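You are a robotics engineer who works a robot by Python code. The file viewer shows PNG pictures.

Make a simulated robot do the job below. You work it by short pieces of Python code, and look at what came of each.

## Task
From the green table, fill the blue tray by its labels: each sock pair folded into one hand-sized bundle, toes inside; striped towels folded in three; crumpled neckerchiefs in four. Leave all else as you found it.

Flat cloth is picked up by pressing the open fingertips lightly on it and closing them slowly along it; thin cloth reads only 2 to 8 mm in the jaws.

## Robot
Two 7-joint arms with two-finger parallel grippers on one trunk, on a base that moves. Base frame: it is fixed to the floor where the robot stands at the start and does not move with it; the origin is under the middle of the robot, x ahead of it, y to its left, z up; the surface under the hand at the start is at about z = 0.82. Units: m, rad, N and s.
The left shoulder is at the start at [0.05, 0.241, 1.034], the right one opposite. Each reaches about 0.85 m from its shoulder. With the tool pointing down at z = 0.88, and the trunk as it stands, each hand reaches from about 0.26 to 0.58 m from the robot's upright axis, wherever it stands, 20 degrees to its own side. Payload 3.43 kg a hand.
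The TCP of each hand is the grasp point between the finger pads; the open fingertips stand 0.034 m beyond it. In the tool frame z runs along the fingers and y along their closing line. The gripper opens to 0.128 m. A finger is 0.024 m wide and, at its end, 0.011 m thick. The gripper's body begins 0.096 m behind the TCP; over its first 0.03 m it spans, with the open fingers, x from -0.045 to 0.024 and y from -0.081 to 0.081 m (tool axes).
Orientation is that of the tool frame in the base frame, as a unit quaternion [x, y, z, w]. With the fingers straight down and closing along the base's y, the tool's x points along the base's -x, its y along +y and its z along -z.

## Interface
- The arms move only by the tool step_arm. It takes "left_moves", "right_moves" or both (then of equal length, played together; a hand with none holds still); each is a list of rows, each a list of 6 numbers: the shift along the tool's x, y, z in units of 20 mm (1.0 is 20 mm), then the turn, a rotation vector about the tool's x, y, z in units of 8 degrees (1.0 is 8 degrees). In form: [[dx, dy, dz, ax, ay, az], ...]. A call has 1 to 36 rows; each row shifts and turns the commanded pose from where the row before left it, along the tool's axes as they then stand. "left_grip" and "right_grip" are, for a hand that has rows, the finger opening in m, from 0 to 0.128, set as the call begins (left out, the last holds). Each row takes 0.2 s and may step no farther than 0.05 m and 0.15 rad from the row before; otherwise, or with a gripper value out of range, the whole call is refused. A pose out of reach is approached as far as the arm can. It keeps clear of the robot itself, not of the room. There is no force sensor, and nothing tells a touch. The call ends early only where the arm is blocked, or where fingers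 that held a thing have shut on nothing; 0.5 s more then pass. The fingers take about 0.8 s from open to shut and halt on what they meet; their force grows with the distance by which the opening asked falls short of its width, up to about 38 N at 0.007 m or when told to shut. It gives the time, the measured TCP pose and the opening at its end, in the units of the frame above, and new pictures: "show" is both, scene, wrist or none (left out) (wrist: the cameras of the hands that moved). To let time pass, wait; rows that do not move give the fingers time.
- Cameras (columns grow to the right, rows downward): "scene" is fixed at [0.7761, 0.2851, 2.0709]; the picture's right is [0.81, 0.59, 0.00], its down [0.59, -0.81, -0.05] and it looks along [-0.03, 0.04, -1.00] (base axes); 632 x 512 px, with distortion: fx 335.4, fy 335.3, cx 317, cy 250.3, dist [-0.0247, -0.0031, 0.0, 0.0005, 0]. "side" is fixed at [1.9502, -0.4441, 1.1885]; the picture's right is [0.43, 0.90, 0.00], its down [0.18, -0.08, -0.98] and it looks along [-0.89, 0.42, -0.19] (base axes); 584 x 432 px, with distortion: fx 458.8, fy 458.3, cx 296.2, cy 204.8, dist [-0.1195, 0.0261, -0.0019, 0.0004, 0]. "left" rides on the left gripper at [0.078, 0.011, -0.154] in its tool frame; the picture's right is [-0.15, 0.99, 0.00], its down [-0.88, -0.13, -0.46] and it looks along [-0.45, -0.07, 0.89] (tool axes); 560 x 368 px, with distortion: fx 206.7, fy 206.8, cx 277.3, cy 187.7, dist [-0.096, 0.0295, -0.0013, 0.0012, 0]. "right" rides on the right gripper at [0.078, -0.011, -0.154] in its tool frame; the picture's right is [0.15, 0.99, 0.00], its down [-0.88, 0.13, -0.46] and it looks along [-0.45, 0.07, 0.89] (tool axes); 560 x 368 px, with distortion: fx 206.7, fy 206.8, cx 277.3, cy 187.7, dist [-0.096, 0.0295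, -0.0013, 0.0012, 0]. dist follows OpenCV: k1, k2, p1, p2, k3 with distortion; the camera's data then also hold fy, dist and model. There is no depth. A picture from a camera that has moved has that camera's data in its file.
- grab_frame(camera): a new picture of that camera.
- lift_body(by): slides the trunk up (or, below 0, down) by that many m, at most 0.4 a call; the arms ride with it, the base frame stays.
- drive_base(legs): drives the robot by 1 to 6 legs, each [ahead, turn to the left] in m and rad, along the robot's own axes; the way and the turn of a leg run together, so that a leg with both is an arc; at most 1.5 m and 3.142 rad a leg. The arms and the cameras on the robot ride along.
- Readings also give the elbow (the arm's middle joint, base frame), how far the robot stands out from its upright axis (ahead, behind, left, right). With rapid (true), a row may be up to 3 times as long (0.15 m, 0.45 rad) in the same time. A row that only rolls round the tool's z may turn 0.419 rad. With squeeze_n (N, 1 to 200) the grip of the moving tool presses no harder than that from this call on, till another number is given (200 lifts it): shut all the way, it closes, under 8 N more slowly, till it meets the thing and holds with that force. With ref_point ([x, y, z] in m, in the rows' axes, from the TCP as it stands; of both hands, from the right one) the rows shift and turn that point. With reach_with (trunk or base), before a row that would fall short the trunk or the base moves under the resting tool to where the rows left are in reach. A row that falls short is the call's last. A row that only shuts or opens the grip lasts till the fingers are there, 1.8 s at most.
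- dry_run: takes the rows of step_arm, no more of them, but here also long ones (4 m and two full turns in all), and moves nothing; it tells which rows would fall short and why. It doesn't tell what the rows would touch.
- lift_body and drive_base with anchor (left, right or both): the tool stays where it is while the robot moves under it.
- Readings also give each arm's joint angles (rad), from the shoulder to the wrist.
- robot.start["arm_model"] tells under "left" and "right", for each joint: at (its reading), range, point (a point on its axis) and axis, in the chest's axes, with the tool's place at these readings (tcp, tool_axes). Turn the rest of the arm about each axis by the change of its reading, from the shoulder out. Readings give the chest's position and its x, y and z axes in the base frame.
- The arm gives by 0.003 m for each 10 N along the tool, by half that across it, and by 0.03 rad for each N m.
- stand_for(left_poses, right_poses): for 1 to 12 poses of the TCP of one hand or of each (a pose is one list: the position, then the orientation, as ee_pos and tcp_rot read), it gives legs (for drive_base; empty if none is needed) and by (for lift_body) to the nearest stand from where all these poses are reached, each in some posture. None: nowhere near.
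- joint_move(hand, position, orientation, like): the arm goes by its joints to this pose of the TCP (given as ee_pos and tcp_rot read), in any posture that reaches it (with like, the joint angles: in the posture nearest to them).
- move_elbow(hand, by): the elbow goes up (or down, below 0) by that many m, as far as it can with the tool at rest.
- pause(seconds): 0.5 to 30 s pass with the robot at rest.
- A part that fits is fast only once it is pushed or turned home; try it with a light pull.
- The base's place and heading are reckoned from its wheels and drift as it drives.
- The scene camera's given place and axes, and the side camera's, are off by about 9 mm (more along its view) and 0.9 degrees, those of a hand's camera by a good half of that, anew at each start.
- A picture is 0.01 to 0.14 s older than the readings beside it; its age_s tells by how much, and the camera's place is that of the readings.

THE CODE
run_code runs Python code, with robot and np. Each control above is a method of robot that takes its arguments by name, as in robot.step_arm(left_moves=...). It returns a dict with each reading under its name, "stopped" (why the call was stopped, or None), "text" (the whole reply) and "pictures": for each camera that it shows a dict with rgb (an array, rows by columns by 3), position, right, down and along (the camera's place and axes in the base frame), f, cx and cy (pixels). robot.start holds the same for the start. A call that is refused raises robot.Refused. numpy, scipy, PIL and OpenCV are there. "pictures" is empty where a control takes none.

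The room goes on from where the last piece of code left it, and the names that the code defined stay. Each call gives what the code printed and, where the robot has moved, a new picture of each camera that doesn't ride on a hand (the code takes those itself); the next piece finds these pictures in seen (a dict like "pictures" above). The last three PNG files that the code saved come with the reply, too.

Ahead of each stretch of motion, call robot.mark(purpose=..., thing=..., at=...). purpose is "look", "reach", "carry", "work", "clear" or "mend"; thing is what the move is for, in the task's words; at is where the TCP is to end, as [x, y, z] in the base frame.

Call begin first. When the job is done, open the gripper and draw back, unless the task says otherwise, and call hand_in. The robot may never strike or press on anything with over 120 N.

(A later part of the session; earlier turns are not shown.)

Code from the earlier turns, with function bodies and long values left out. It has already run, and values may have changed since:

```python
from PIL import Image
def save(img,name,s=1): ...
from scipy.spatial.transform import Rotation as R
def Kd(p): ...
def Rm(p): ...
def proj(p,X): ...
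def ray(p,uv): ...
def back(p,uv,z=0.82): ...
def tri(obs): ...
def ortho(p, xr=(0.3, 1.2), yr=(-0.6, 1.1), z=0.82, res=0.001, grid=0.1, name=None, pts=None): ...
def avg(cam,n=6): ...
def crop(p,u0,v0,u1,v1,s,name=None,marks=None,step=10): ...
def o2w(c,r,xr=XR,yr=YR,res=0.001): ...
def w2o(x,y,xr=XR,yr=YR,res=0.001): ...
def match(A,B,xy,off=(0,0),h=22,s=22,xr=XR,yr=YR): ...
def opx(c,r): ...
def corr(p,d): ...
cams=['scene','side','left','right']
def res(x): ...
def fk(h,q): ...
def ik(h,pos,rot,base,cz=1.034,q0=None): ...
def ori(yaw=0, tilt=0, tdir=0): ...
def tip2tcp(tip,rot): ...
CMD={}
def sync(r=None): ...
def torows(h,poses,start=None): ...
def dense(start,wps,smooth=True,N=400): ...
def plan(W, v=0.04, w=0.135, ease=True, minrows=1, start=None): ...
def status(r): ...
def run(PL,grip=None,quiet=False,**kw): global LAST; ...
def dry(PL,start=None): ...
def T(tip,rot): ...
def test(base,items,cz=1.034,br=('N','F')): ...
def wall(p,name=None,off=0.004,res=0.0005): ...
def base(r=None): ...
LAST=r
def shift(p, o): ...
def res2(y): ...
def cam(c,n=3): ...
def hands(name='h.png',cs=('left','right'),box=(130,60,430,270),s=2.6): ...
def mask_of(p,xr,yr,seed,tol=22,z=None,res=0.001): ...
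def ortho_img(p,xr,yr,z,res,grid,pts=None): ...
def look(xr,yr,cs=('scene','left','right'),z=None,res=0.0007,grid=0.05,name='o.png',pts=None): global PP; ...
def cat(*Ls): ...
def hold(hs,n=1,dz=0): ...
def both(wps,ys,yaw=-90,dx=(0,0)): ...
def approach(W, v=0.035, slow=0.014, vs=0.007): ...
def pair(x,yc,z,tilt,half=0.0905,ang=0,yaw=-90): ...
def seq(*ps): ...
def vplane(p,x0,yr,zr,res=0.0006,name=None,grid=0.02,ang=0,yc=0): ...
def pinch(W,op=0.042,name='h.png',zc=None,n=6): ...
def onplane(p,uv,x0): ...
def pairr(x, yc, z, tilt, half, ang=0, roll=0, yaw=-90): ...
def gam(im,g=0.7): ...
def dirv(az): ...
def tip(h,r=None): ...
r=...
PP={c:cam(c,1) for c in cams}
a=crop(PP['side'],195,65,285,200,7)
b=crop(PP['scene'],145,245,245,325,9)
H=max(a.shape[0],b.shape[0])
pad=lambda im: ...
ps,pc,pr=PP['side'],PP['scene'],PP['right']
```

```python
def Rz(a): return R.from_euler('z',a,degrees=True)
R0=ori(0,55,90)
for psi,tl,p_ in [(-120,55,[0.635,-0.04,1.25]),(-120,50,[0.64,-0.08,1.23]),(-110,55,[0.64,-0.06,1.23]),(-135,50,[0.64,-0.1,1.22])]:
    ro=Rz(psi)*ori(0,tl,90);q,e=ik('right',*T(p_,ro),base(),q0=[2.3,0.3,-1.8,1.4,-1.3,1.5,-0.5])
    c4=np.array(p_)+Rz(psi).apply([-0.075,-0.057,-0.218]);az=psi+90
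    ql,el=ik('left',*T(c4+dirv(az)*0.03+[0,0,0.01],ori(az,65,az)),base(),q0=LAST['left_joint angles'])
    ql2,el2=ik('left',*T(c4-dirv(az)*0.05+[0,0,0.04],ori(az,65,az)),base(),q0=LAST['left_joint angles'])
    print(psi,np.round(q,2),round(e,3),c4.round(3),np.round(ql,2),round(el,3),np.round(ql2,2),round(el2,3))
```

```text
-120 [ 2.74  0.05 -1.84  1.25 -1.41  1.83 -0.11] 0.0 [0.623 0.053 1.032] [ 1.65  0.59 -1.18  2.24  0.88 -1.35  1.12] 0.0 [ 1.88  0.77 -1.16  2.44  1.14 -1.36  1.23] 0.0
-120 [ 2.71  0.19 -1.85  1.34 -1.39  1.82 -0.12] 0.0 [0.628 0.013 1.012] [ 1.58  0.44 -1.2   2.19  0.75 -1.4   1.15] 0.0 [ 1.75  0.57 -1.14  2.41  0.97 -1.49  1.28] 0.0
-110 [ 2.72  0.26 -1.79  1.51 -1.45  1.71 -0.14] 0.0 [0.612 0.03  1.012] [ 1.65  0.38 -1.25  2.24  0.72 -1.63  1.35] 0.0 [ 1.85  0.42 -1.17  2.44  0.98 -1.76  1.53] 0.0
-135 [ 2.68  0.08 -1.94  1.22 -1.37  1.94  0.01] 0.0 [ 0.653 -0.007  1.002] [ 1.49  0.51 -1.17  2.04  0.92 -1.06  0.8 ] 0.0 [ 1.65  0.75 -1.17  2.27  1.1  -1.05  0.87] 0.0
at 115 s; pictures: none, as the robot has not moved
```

```python
robot.mark(purpose='reach',thing='red neckerchief',at=[0.52,0.1,1.08])
RT=np.array([0.63,-0.05,1.24])
W={'right':[T([0.575,0.01,1.27],Rz(-40)*ori(0,53,90)),T([0.605,-0.02,1.255],Rz(-80)*ori(0,52,90)),T(RT,Rz(-122)*ori(0,52,90))],
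   'left':[T([0.56,0.27,1.0],ori(-72,18,-40)),T([0.56,0.20,1.025],ori(-52,40,-35)),T([0.555,0.09,1.04],ori(-32,65,-32))]}
PL=plan(W,v=0.03,w=0.11);dry(PL);print(len(PL['left']))
r=run(PL)
def snap(cs=('scene','side','left','right')):
    global PP
    PP={c:cam(c,1) for c in cs};return PP
def tile(ims,name,g=0.75):
    H=max(a.shape[0] for a in ims)
    Image.fromarray(gam(np.hstack([np.vstack([im,np.zeros((H-im.shape[0],im.shape[1],3),np.uint8)]) for im in ims]),g)).save(name)
```

```text
left hand would fall short: row 20, 21 (row 20: joint 4 at its end (1 is at the shoulder); short by 0.018 m and 0.087 rad; the last pose is in reach with the trunk moved by -0.05 m; with reach_with the robot looks for a place from which the rows are in reach)
21
left tip [0.5582 0.1164 1.0382] err mm [ 4.9 26.3  1.1] deg 7.2 w 0.0173 q [2.27, 1.03, -1.59, 2.51, 1.37, -1.02, 1.06] el [0.317, 0.541, 1.147]
right tip [ 0.6287 -0.0485  1.242 ] err mm [-2.2  0.4  1.8] deg 3.1 w 0.002 q [2.74, 0.1, -1.85, 1.3, -1.36, 1.82, -0.11] el [0.33, -0.209, 1.318]
t 119.5 base [0.143, 0.0408, 0.038] chest [0.1471, 0.0381, 1.0342] stopped None
at 120 s; pictures: scene, side
```

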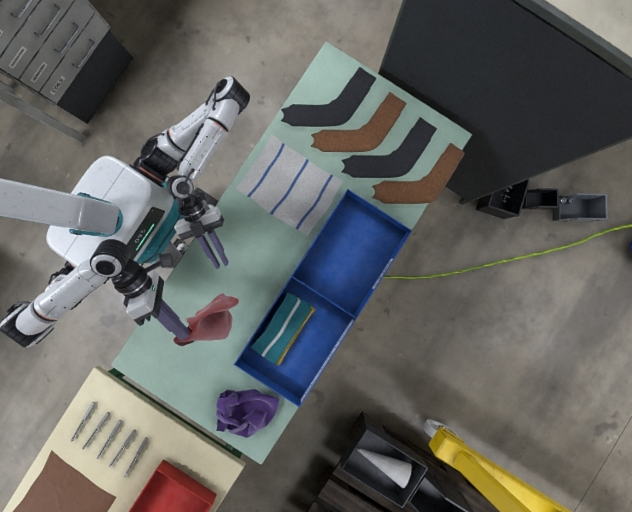

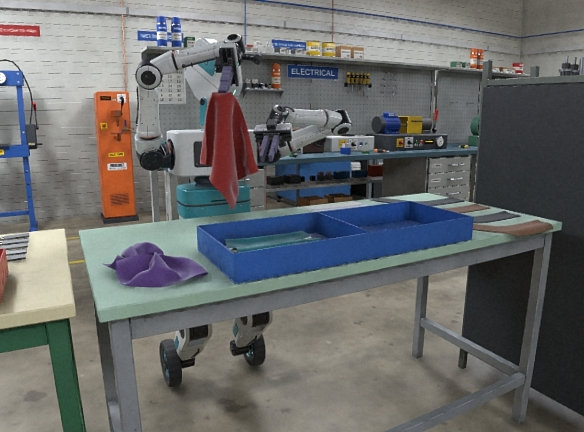

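```python
snap()
tile([crop(PP['side'],170,70,290,215,6),crop(PP['scene'],160,255,270,350,8)],'b.png')
tile([crop(PP['left'],120,20,440,270,2.8,step=20),crop(PP['right'],60,20,330,240,3,step=20)],'h.png')
```

```text
at 124 s; pictures: b.png, h.png
```

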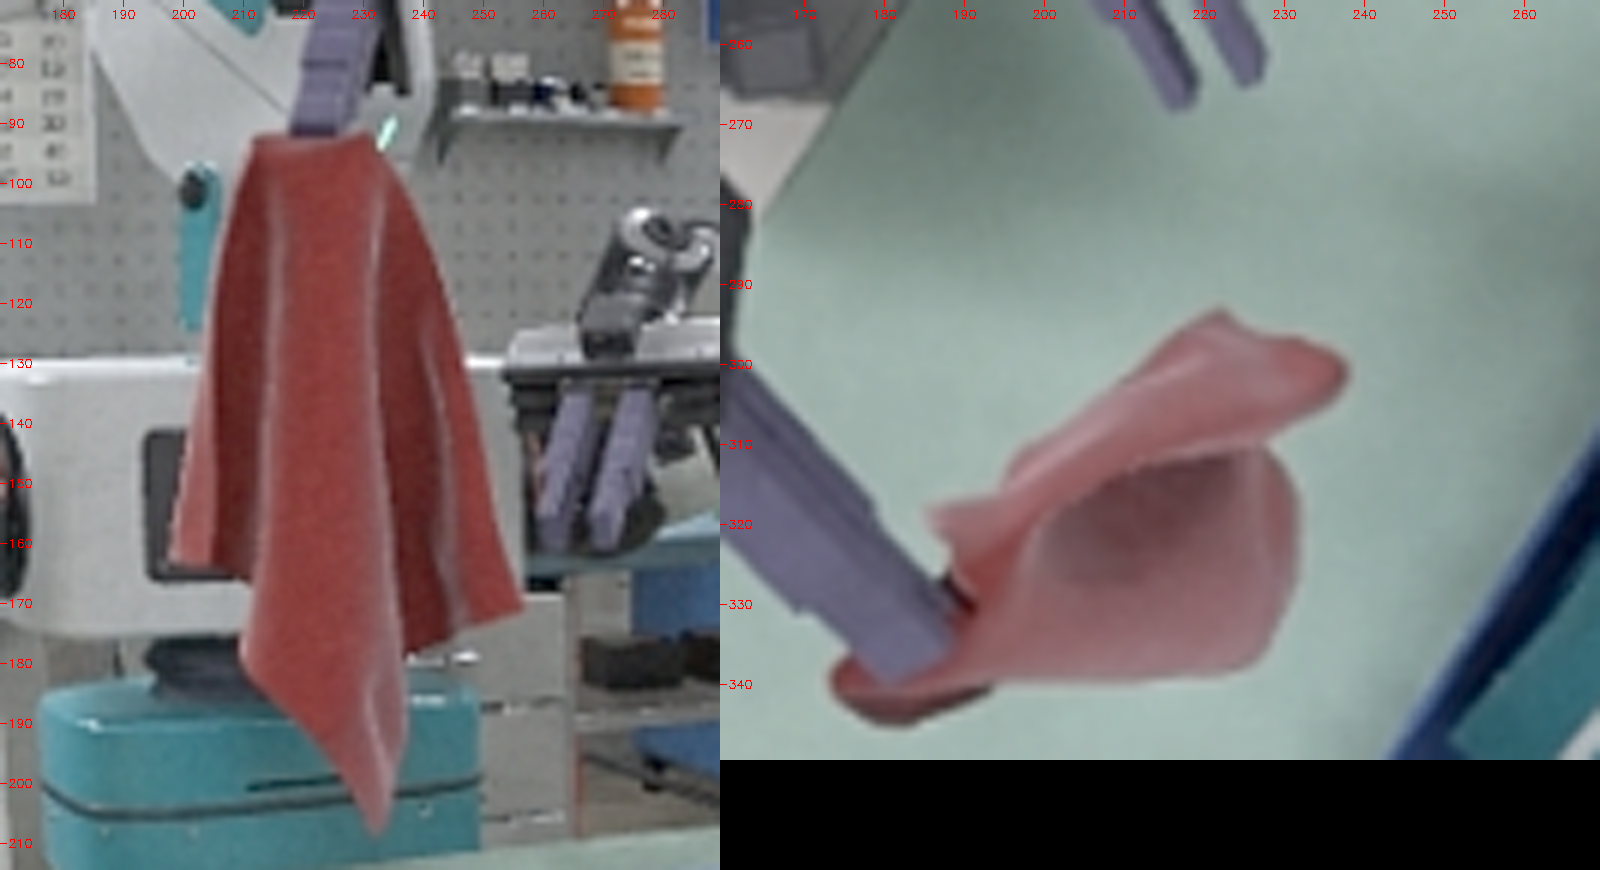

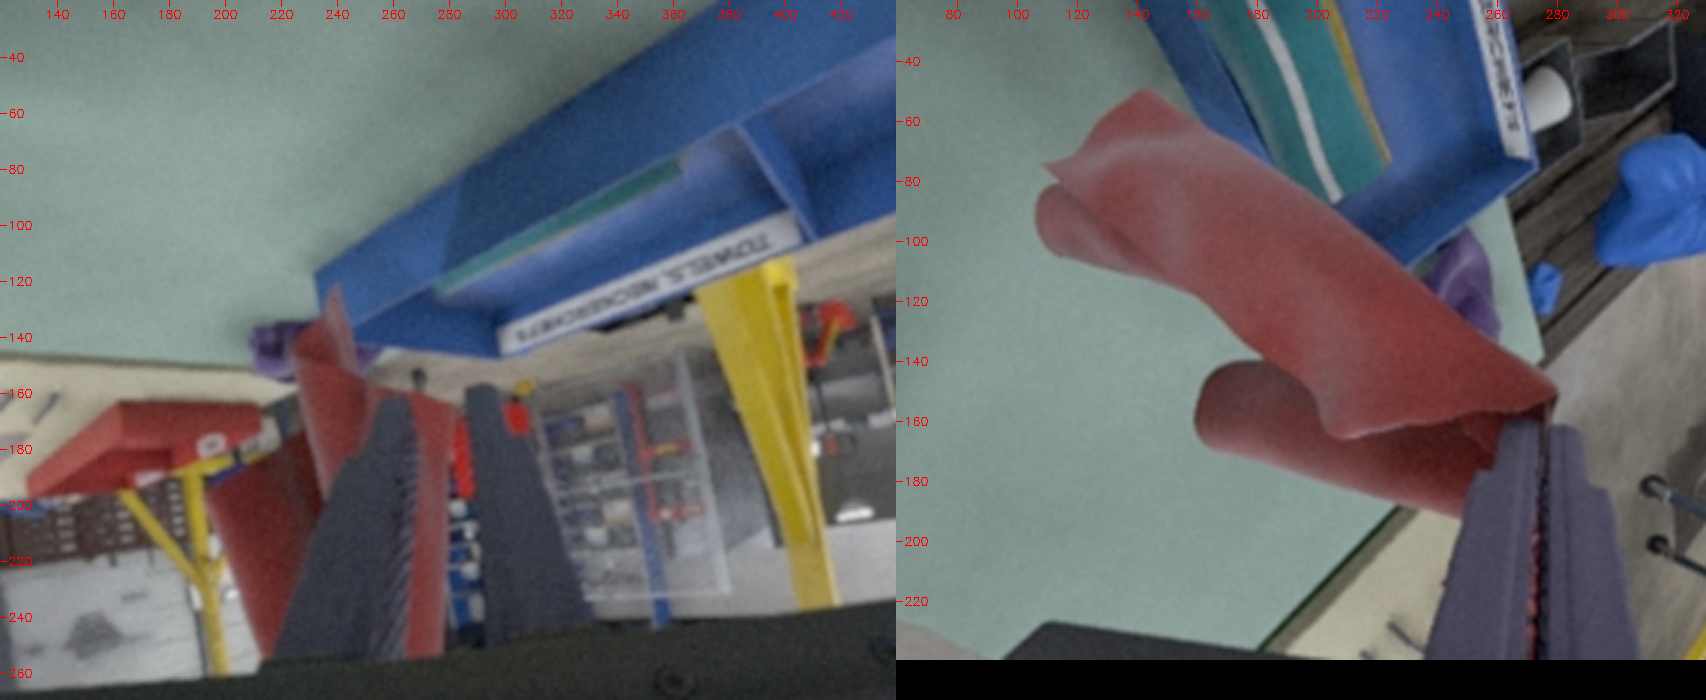

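```python
sync();snap()
ps,pc,pr,pl=PP['side'],PP['scene'],PP['right'],PP['left']
X4,e=tri([(pc,(222,293.5)),(pr,(109,74))]);print(X4,e,proj(pl,X4),proj(ps,X4))
XF,e=tri([(pc,(237.5,301)),(pr,(143,50)),(ps,(256.5,170.5)),(pl,(281,165))]);print(XF,e)
tile([crop(pl,190,110,330,260,5),crop(pr,90,35,190,125,7),crop(pc,200,280,250,325,10)],'h.png')
def ok(PL,start=None):
    a={}
    for h in PL:
        p=PL[h]
        if len(p)>36: p=[p[i] for i in np.linspace(0,len(p)-1,36).round().astype(int)]
        a[h+'_moves']=torows(h,p,start[h] if start else None)
    t=robot.dry_run(**a)['text']
    if 'every row is in reach' not in t: print(t);raise RuntimeError('not in reach')
_run=run
def run(PL,grip=None,quiet=False,check=True,**kw):
    if check and len(next(iter(PL.values())))>1 and any(np.linalg.norm(PL[h][-1][0]-CMD[h][0])>0.01 for h in PL): ok(PL)
    r=_run(PL,grip,quiet,**kw)
    for h in PL:
        if np.linalg.norm(np.array(r[h+'_ee_pos'])-CMD[h][0])>0.012:
            print('OFF',r['text']);sync();raise RuntimeError('off')
    return r
```

```text
[0.6040591  0.03894547 1.00951573] [array([ 0.1, -0.1]), array([0.3, 0.3])] [[251.9274029  163.31666949]] [[248.19852278 169.81871244]]
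[0.65791073 0.04748195 1.01255032] [array([-0.5,  0.1]), array([0.6, 0.6]), array([0.5, 0.2]), array([ 0.3, -0. ])]
at 124 s; pictures: h.png
```

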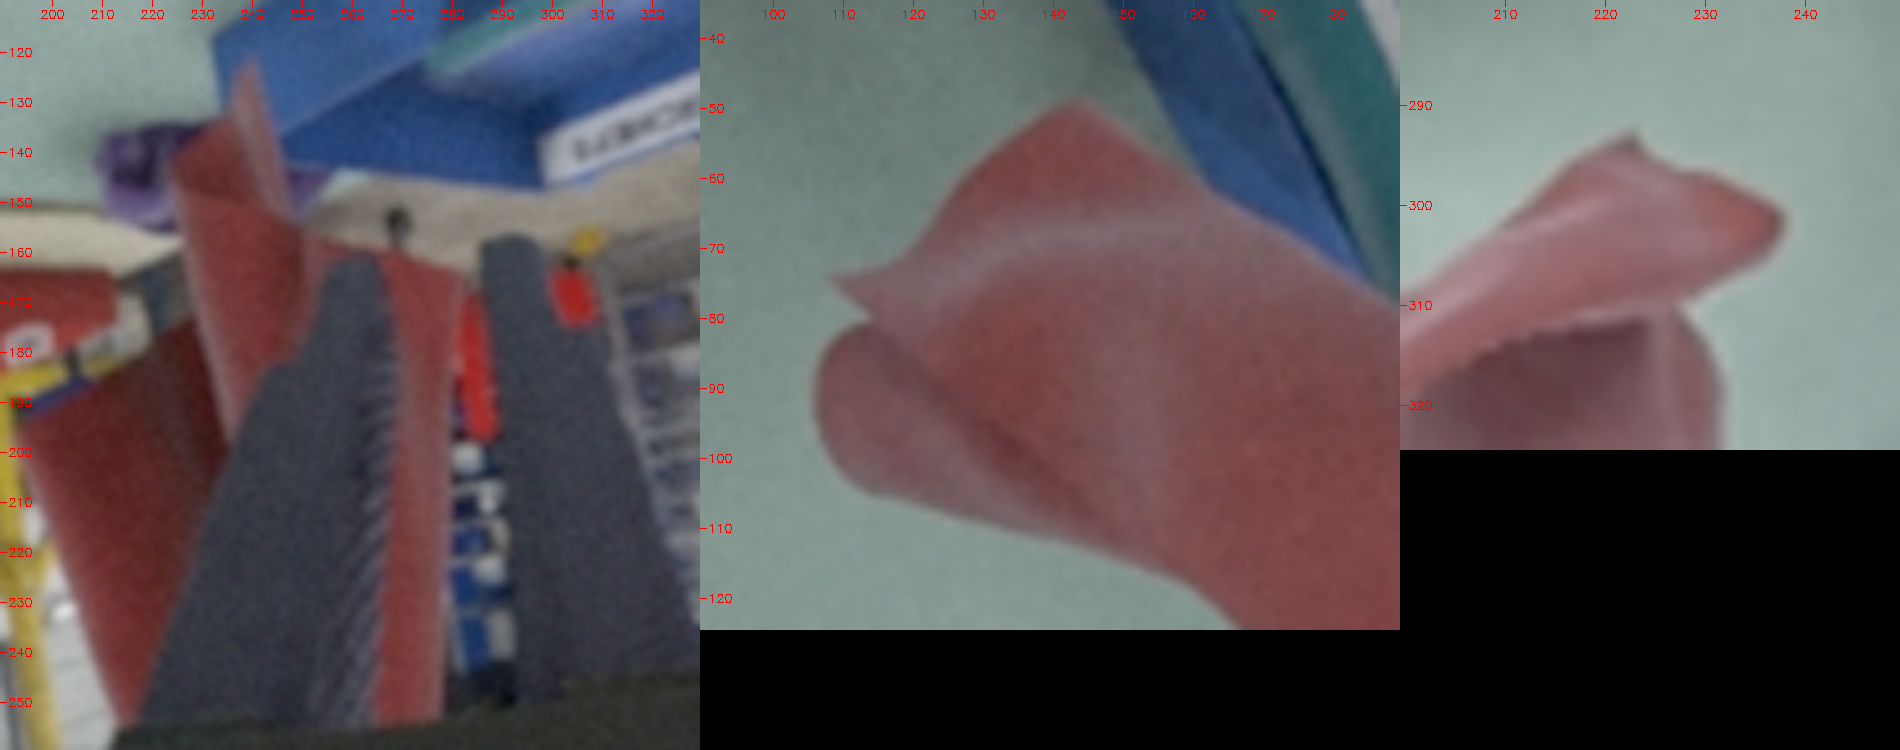

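```python
az=-16;ro=ori(az,56,az);g=np.array([0.628,0.0365,1.018])
robot.mark(purpose='reach',thing='red neckerchief',at=[float(v) for v in tip2tcp(g,ro)])
PL=plan({'left':[T([0.565,0.075,1.04],ori(-24,57,-24)),T(g-dirv(az)*0.045+[0,0,0.012],ro),T(g,ro)]},v=0.02,w=0.1)
r=run(PL,grip={'left':0.045})
snap();tile([crop(PP['left'],190,100,370,260,4),crop(PP['right'],70,10,210,135,5),crop(PP['scene'],190,270,255,330,8)],'h.png')
```

```text
left tip [0.6288 0.0367 1.018 ] err mm [ 0.7  0.1 -0. ] deg 0.2 w 0.0452 q [2.27, 0.41, -1.7, 2.18, 1.18, -1.27, 1.62] el [0.412, 0.394, 1.22]
right tip [ 0.6285 -0.0478  1.242 ] err mm [-0.1  0.5  0.3] deg 0.5 w 0.002 q [2.74, 0.1, -1.84, 1.29, -1.36, 1.82, -0.11] el [0.33, -0.21, 1.319]
t 126.1 base [0.143, 0.0408, 0.038] chest [0.147, 0.0383, 1.0347] stopped None
at 128 s; pictures: scene, side, h.png
```

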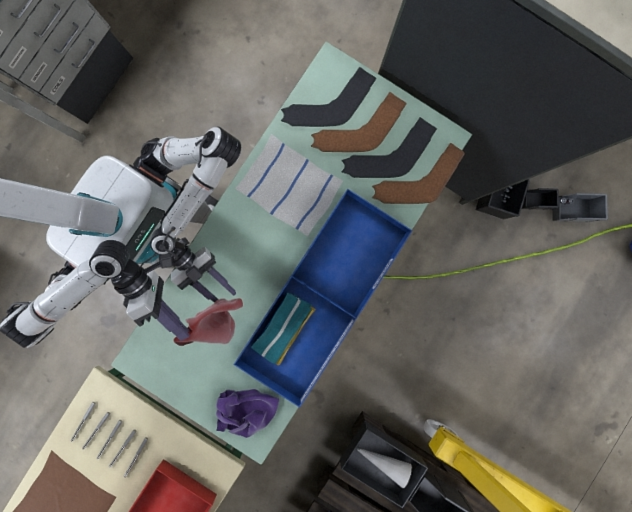

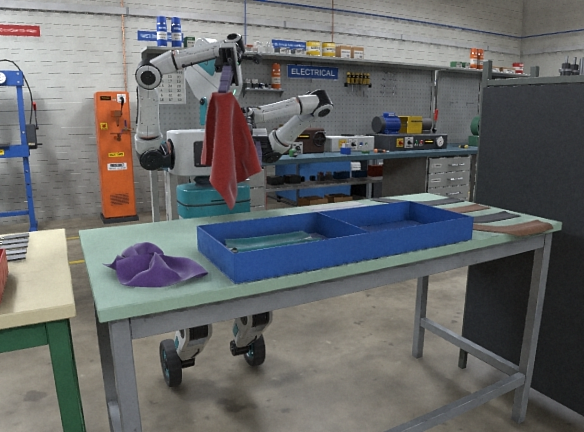

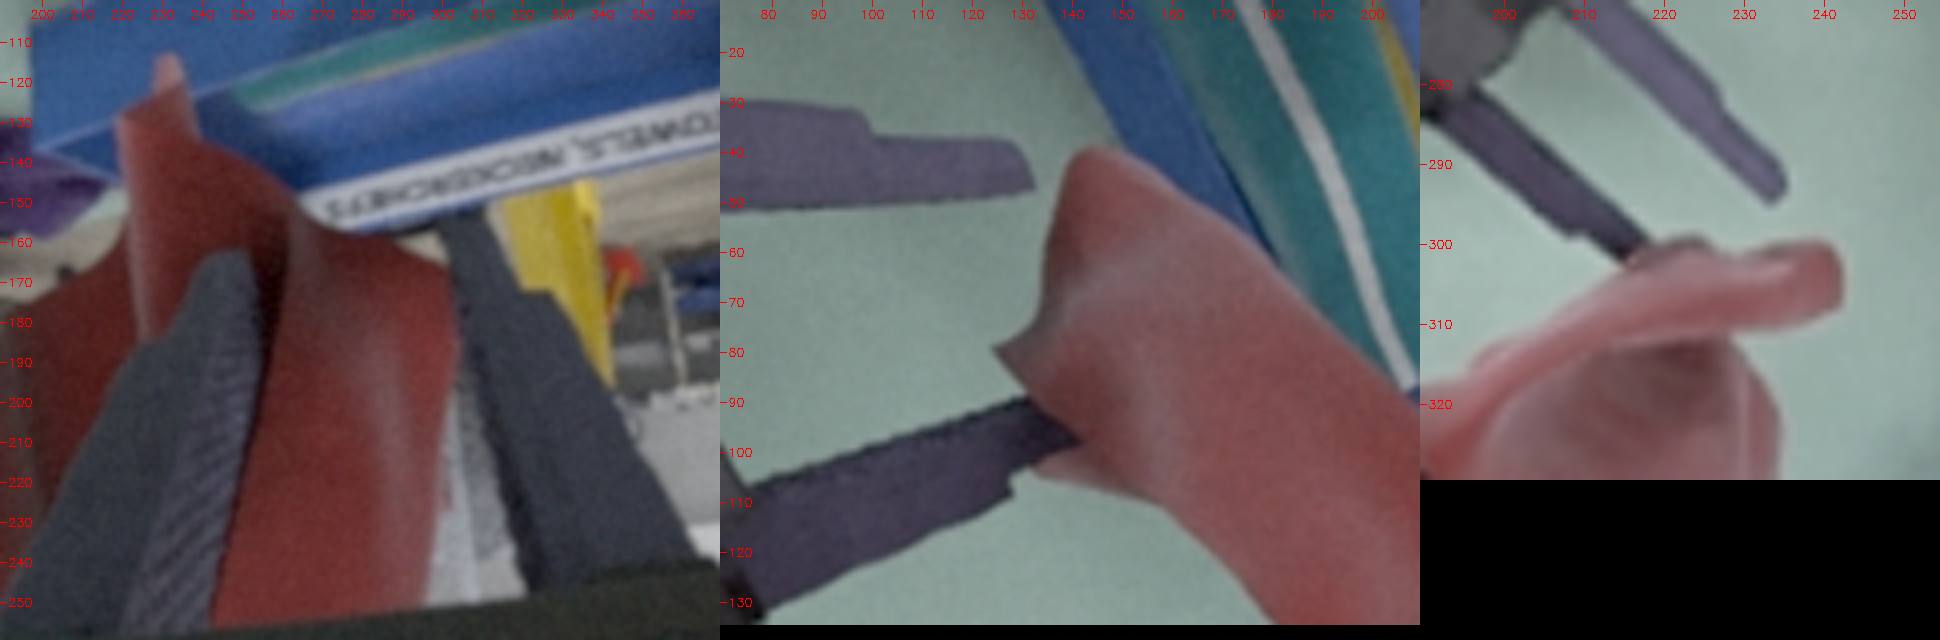

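```python
snap();pl,pr,pc=PP['left'],PP['right'],PP['scene']
def intool(h,X): return CMD[h][1].inv().apply(np.array(X)-CMD[h][0])
for uv in [(262,150),(260,148)]:
    X,e=tri([(pl,uv),(pr,(124,79.3))]);print(X,e,intool('left',X),proj(pc,X))
X,e=tri([(pl,(302,166)),(pr,(143,39.5)),(pc,(241,302))]);print(X,e,intool('left',X))
tile([crop(pl,215,125,320,255,7),crop(pr,100,25,190,125,8)],'h.png',0.6)
```

```text
[0.61782866 0.02756024 0.99920974] [array([-1. ,  0.2]), array([-0.2, -0.7])] [ 0.01966732 -0.01139705  0.03844447] [[224.31230963 298.41201701]]
[0.61818494 0.02640479 0.99674248] [array([-0.2,  0.1]), array([-0.1, -0.2])] [ 0.02134316 -0.01240953  0.04037211] [[224.38931781 298.68388315]]
[0.66750618 0.05468899 1.0098792 ] [array([ 1.4, -1. ]), array([3.8, 3.2]), array([-0. , -1.1])] [-0.01169979  0.02837376  0.06586801]
at 128 s; pictures: h.png
```

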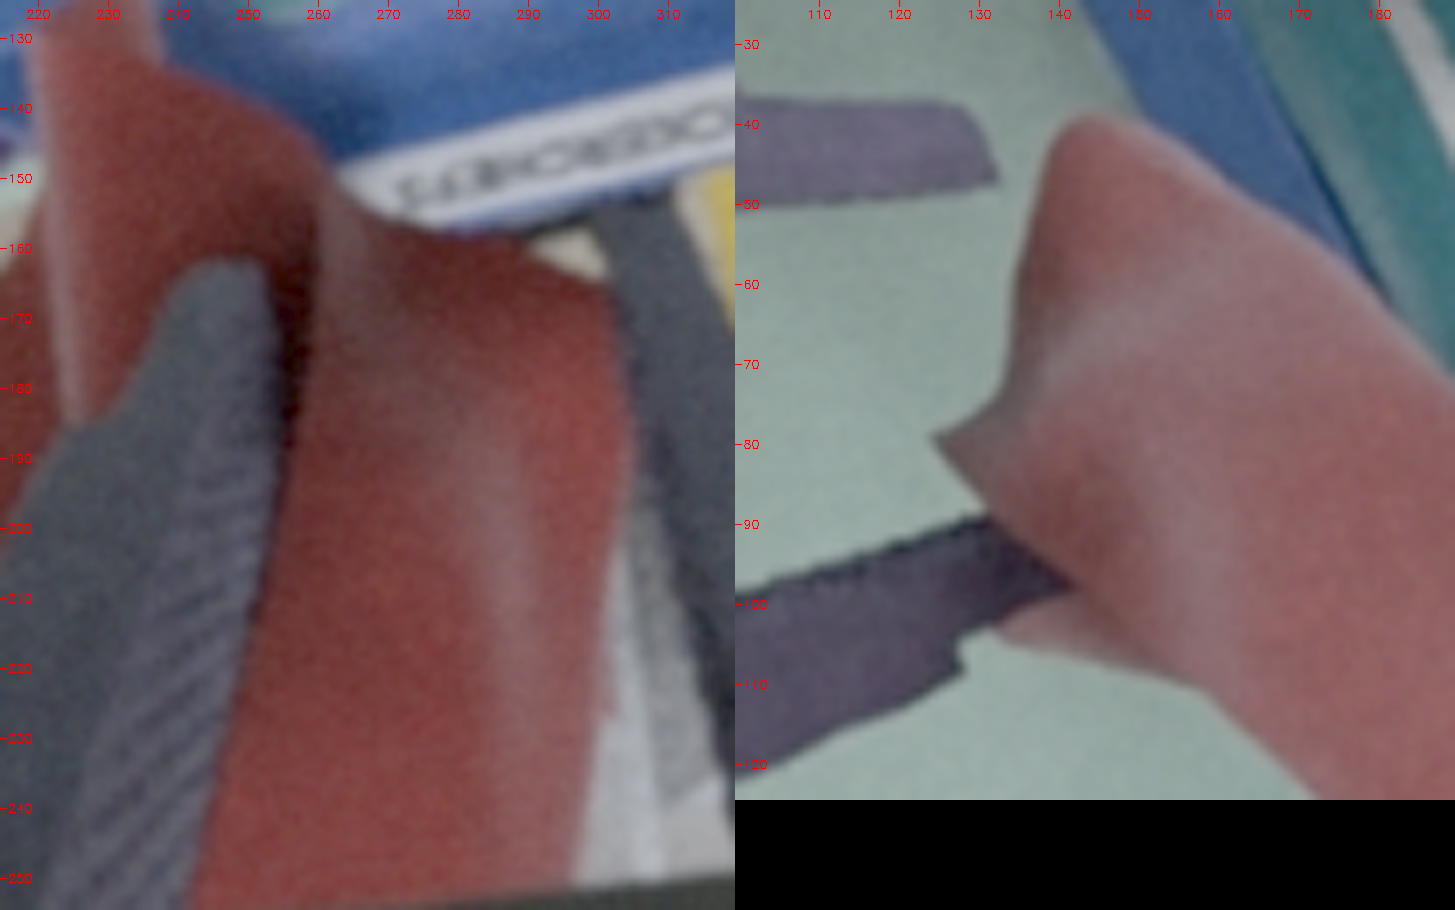

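```python
p_,ro=CMD['left']
PL=plan({'left':[(p_+ro.apply([0.008,-0.012,0.0]),ro),(p_+ro.apply([0.013,-0.013,0.014]),ro)]},v=0.007)
r=run(PL);snap();pl,pr,pc=PP['left'],PP['right'],PP['scene']
tile([crop(pl,215,125,320,255,7),crop(pr,100,25,190,125,8)],'h.png',0.6)
```

```text
left tip [0.6296 0.0229 0.9991] err mm [ 0.9  0.  -0.4] deg 0.3 w 0.0452 q [2.23, 0.35, -1.73, 2.17, 1.12, -1.28, 1.69] el [0.424, 0.377, 1.215]
right tip [ 0.6286 -0.0477  1.242 ] err mm [0.  0.6 0.3] deg 0.5 w 0.002 q [2.74, 0.1, -1.84, 1.29, -1.36, 1.82, -0.11] el [0.33, -0.21, 1.319]
t 129.4 base [0.143, 0.0408, 0.038] chest [0.1471, 0.0384, 1.0347] stopped None
at 130 s; pictures: scene, side, h.png
```

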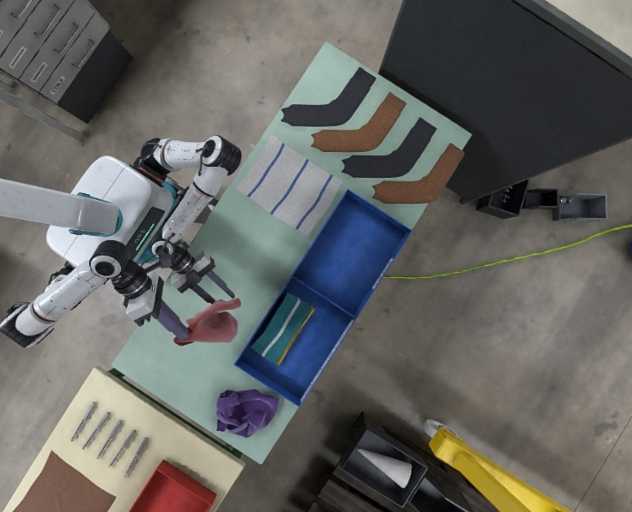

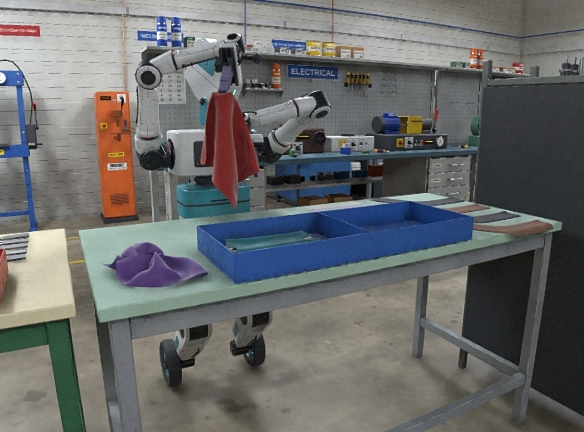

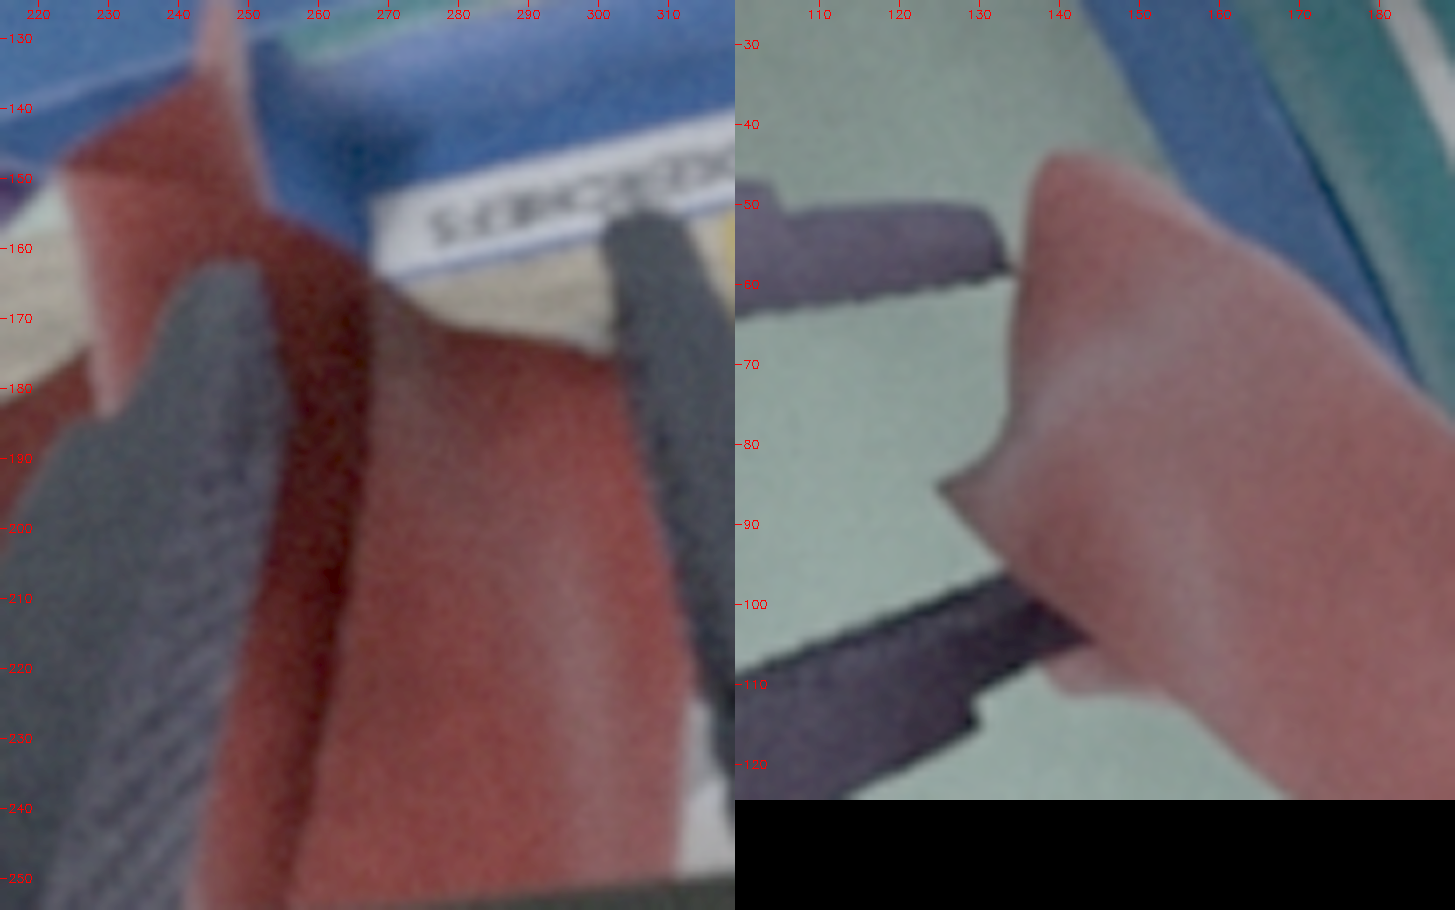

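```python
X,e=tri([(pl,(268,164)),(pr,(124.5,85.3))]);print(X,e,intool('left',X))
X2,e=tri([(pl,(277,171)),(pr,(133.5,79))]);print(X2,e,intool('left',X2))
```

```text
[0.61449049 0.02013286 0.99576282] [array([-0.7,  0.2]), array([-0.2, -0.5])] [ 0.0101745  -0.00645683  0.02540896]
[0.62855774 0.02289842 1.00055734] [array([-0.6,  0.1]), array([-0.2, -0.4])] [-9.35652498e-04  7.90566956e-05  3.33064296e-02]
at 130 s; pictures: none, as the robot has not moved
```

```python
p_,ro=CMD['left']
q_=(p_+ro.apply([-0.003,-0.003,0.005]),ro)
r=run({'left':[q_]*6},grip={'left':0},squeeze_n=25)
def side_ori(yaw,fwd,side):
    # fwd: fingers lean toward +x; side: fingers lean toward +y
    return R.from_euler('y',-fwd,degrees=True)*R.from_euler('x',side,degrees=True)*ori(yaw)
print(side_ori(-90,30,20).apply([0,0,1]))
snap(('left','right'));tile([crop(PP['left'],215,125,320,255,5),crop(PP['right'],100,25,190,125,6)],'h.png',0.6)
if r['left_width']>0.0005:
    robot.mark(purpose='work',thing='red neckerchief',at=[0.66,0.14,1.17])
    W={'left':[T([0.645,0.075,1.04],ori(-36,45,-20)),T([0.66,0.122,1.095],ori(-65,36,-10)),T([0.675,0.14,1.14],side_ori(-90,28,0))],
       'right':[T([0.645,-0.07,1.215],Rz(-112)*ori(0,46,90)),T([0.66,-0.09,1.175],side_ori(-100,36,8)),T([0.675,-0.10,1.14],side_ori(-90,28,22))]}
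    PL=plan(W,v=0.025,w=0.11)
    print([round(float(np.linalg.norm((a[0]+a[1].apply([0,0,.034]))-(b[0]+b[1].apply([0,0,.034])))),3) for a,b in zip(PL['left'],PL['right'])])
    r=run(PL)
```

```text
left tip [0.6342 0.0184 0.9991] err mm [ 0.7  0.  -0.1] deg 0.3 w 0.002 q [2.22, 0.34, -1.73, 2.15, 1.12, -1.27, 1.68] el [0.426, 0.373, 1.214]
right tip [ 0.6286 -0.0478  1.242 ] err mm [0.  0.5 0.3] deg 0.5 w 0.002 q [2.74, 0.1, -1.84, 1.29, -1.36, 1.82, -0.11] el [0.33, -0.21, 1.319]
t 131.9 base [0.143, 0.0408, 0.038] chest [0.1471, 0.0384, 1.0347] stopped None
[ 0.46984631  0.34202014 -0.81379768]
[0.246, 0.237, 0.232, 0.228, 0.224, 0.223, 0.223, 0.224, 0.226, 0.227, 0.229, 0.232, 0.235, 0.238, 0.24]
left tip [0.675  0.1412 1.1403] err mm [-0.1  0.9  0.2] deg 0.5 w 0.0018 q [2.36, 0.32, -1.6, 1.26, 1.83, -1.71, -0.64] el [0.399, 0.366, 1.247]
right tip [ 0.6742 -0.0991  1.14  ] err mm [-0.9  0.8 -0.1] deg 0.4 w 0.002 q [2.37, 0.74, -1.65, 1.47, -1.09, 1.46, -0.8] el [0.38, -0.39, 1.207]
t 137.0 base [0.143, 0.0408, 0.038] chest [0.147, 0.0384, 1.0338] stopped None
at 137 s; pictures: scene, side, h.png
```

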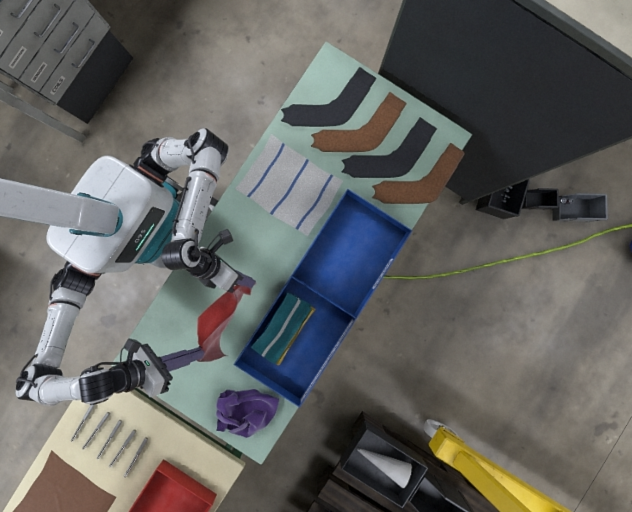

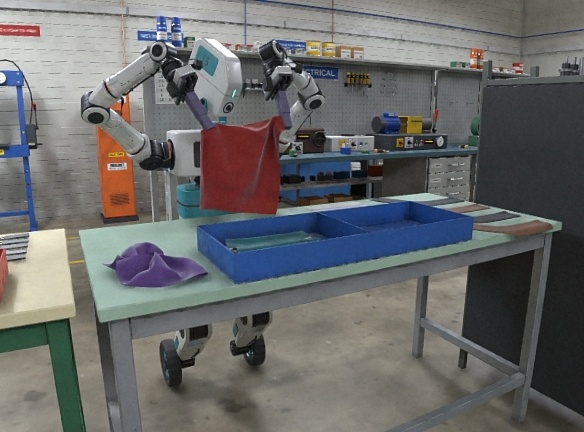

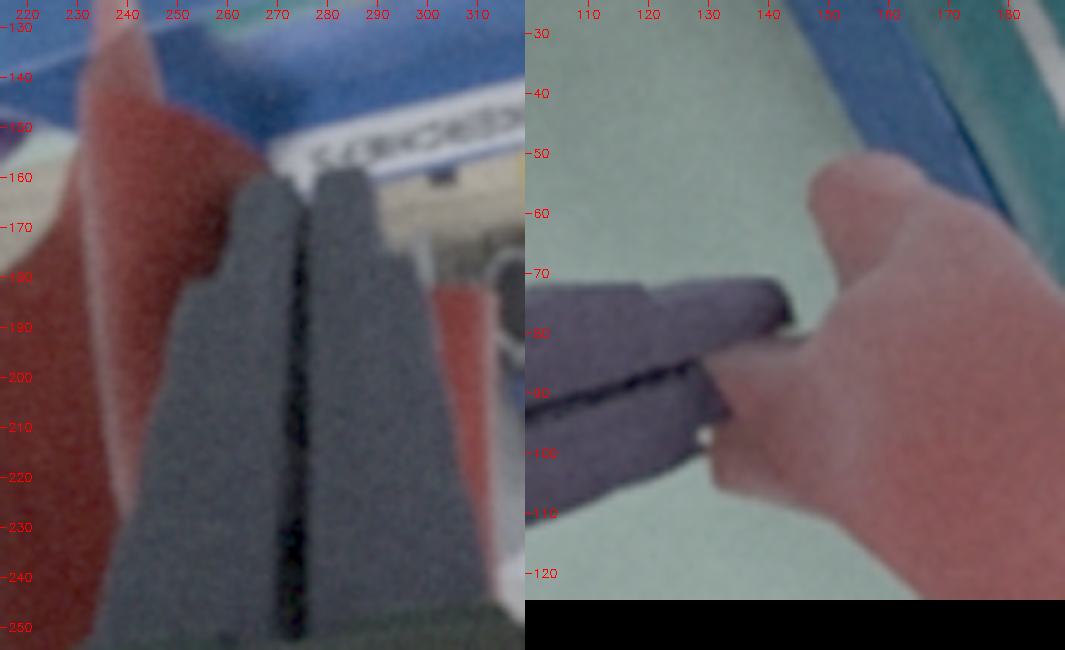

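```python
snap();vplane(PP['side'],0.675,(-0.18,0.22),(0.83,1.2),name='b.png')
tile([crop(PP['left'],130,60,400,260,3,step=20),crop(PP['right'],110,0,380,220,3,step=20)],'h.png',0.65)
```

```text
at 138 s; pictures: b.png, h.png
```

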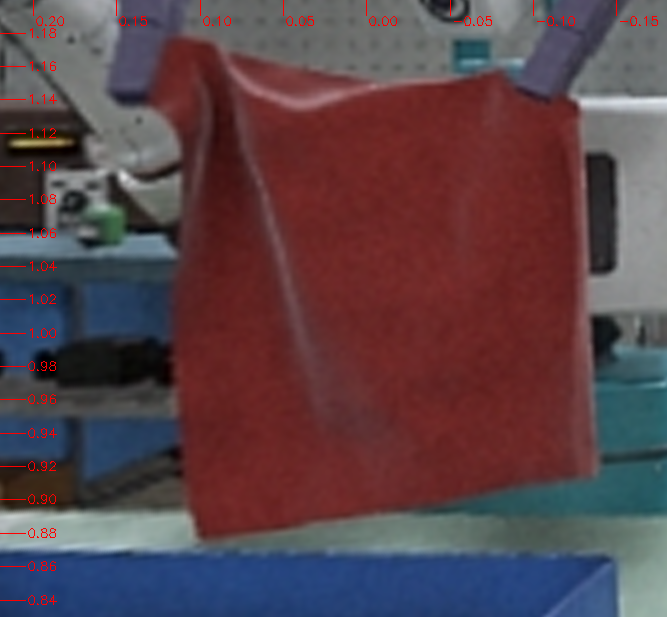

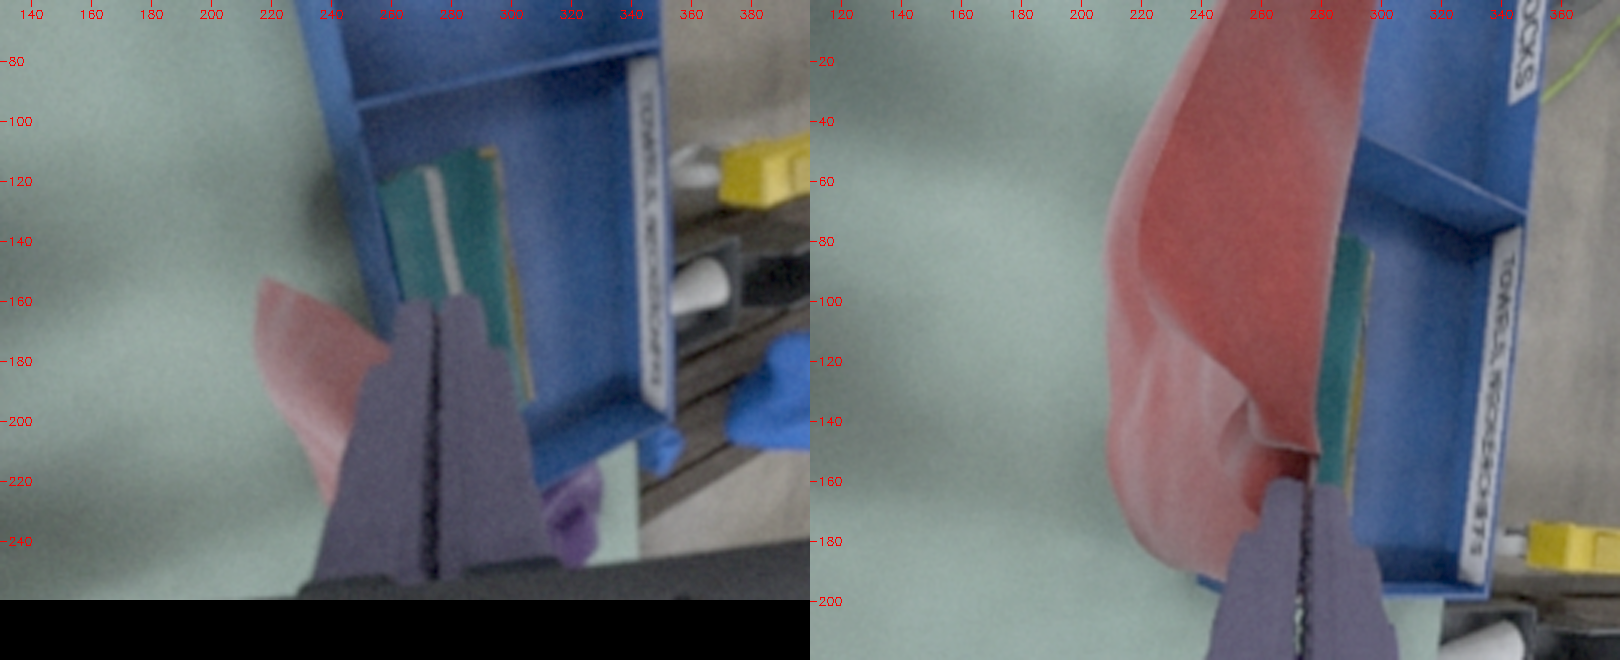

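```python
robot.mark(purpose='work',thing='red neckerchief',at=[0.43,0.146,0.865])
W={'left':[T([0.70,0.147,1.105],side_ori(-90,26,15)),T([0.675,0.147,1.065],side_ori(-90,22,15)),T([0.55,0.147,0.945],side_ori(-90,10,12)),T([0.455,0.147,0.86],side_ori(-90,0,8)),T([0.425,0.147,0.835],side_ori(-90,0,5))],
   'right':[T([0.70,-0.103,1.07],side_ori(-90,26,24)),T([0.675,-0.103,1.03],side_ori(-88,22,22)),T([0.552,-0.102,0.915],side_ori(-72,10,12)),T([0.482,-0.10,0.85],side_ori(-55,2,3)),T([0.46,-0.10,0.826],side_ori(-48,0,0))]}
PL=plan(W,v=0.022,w=0.11)
r=run(PL)
look((0.36,0.76),(-0.18,0.22),res=0.00075)
```

```text
left tip [0.4253 0.1469 0.8352] err mm [0.3 0.1 0.2] deg 0.3 w 0.0018 q [2.08, 0.49, -1.77, 2.28, 1.96, -1.42, 0.1] el [0.434, 0.418, 1.168]
right tip [ 0.4578 -0.0976  0.8264] err mm [-2.1  2.2  0.4] deg 0.4 w 0.002 q [2.1, 0.75, -1.87, 2.32, -1.24, 1.37, -0.8] el [0.42, -0.393, 1.149]
t 143.1 base [0.143, 0.0408, 0.038] chest [0.1471, 0.0384, 1.0341] stopped None
at 143 s; pictures: scene, side, o.png
```

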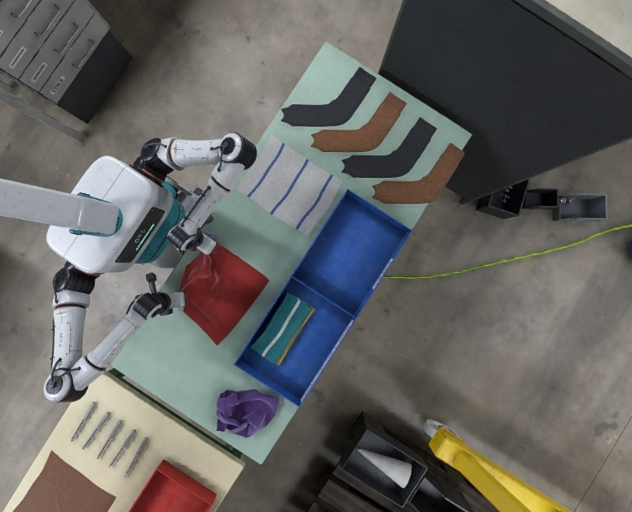

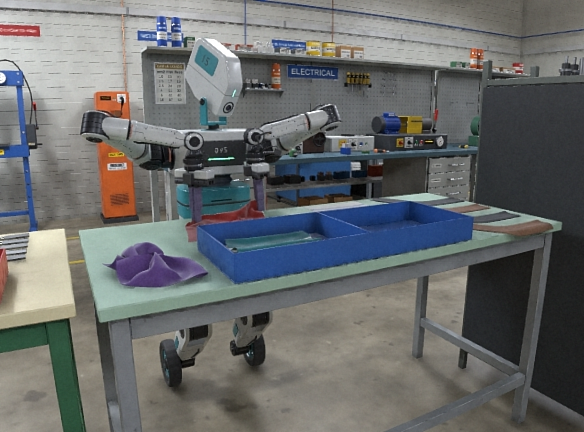

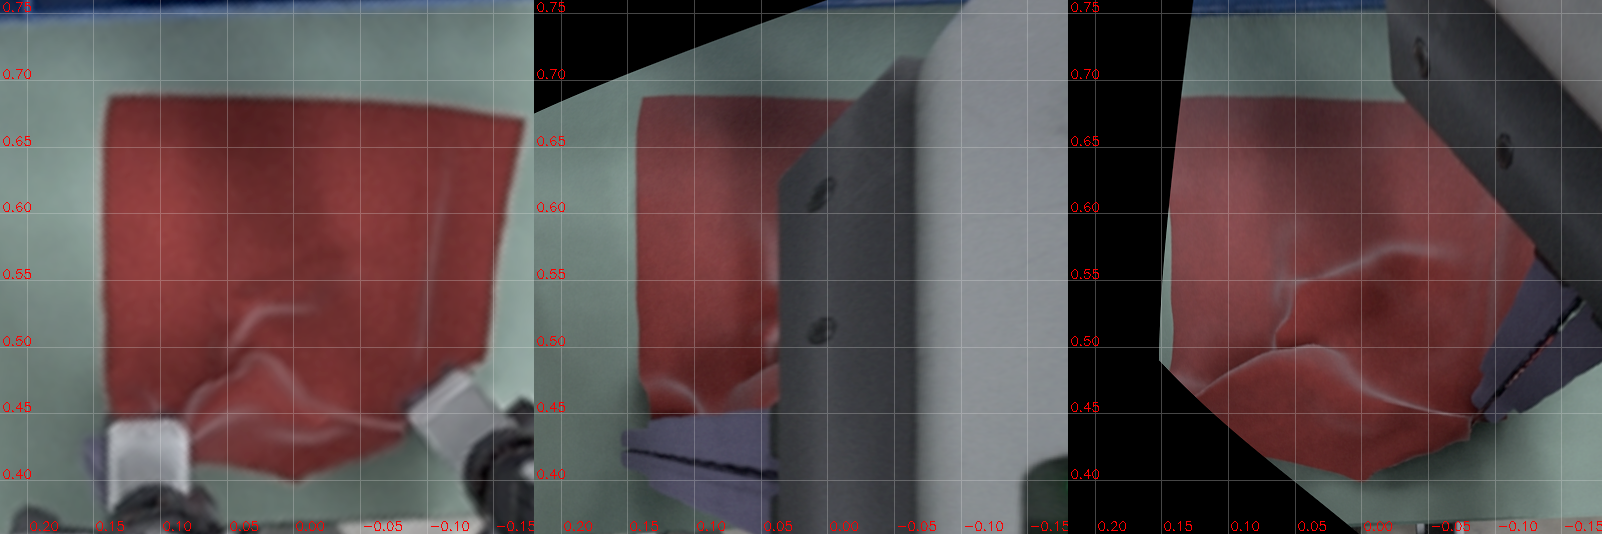

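```python
PP={c:cam(c,3) for c in cams}
tile([crop(PP['left'],200,60,560,270,2.6,step=20),crop(PP['right'],180,0,520,260,2.6,step=20)],'h.png',0.6)
tile([crop(PP['scene'],170,235,275,350,7),crop(PP['side'],175,190,285,245,8)],'b.png',0.65)
```

```text
at 143 s; pictures: h.png, b.png
```

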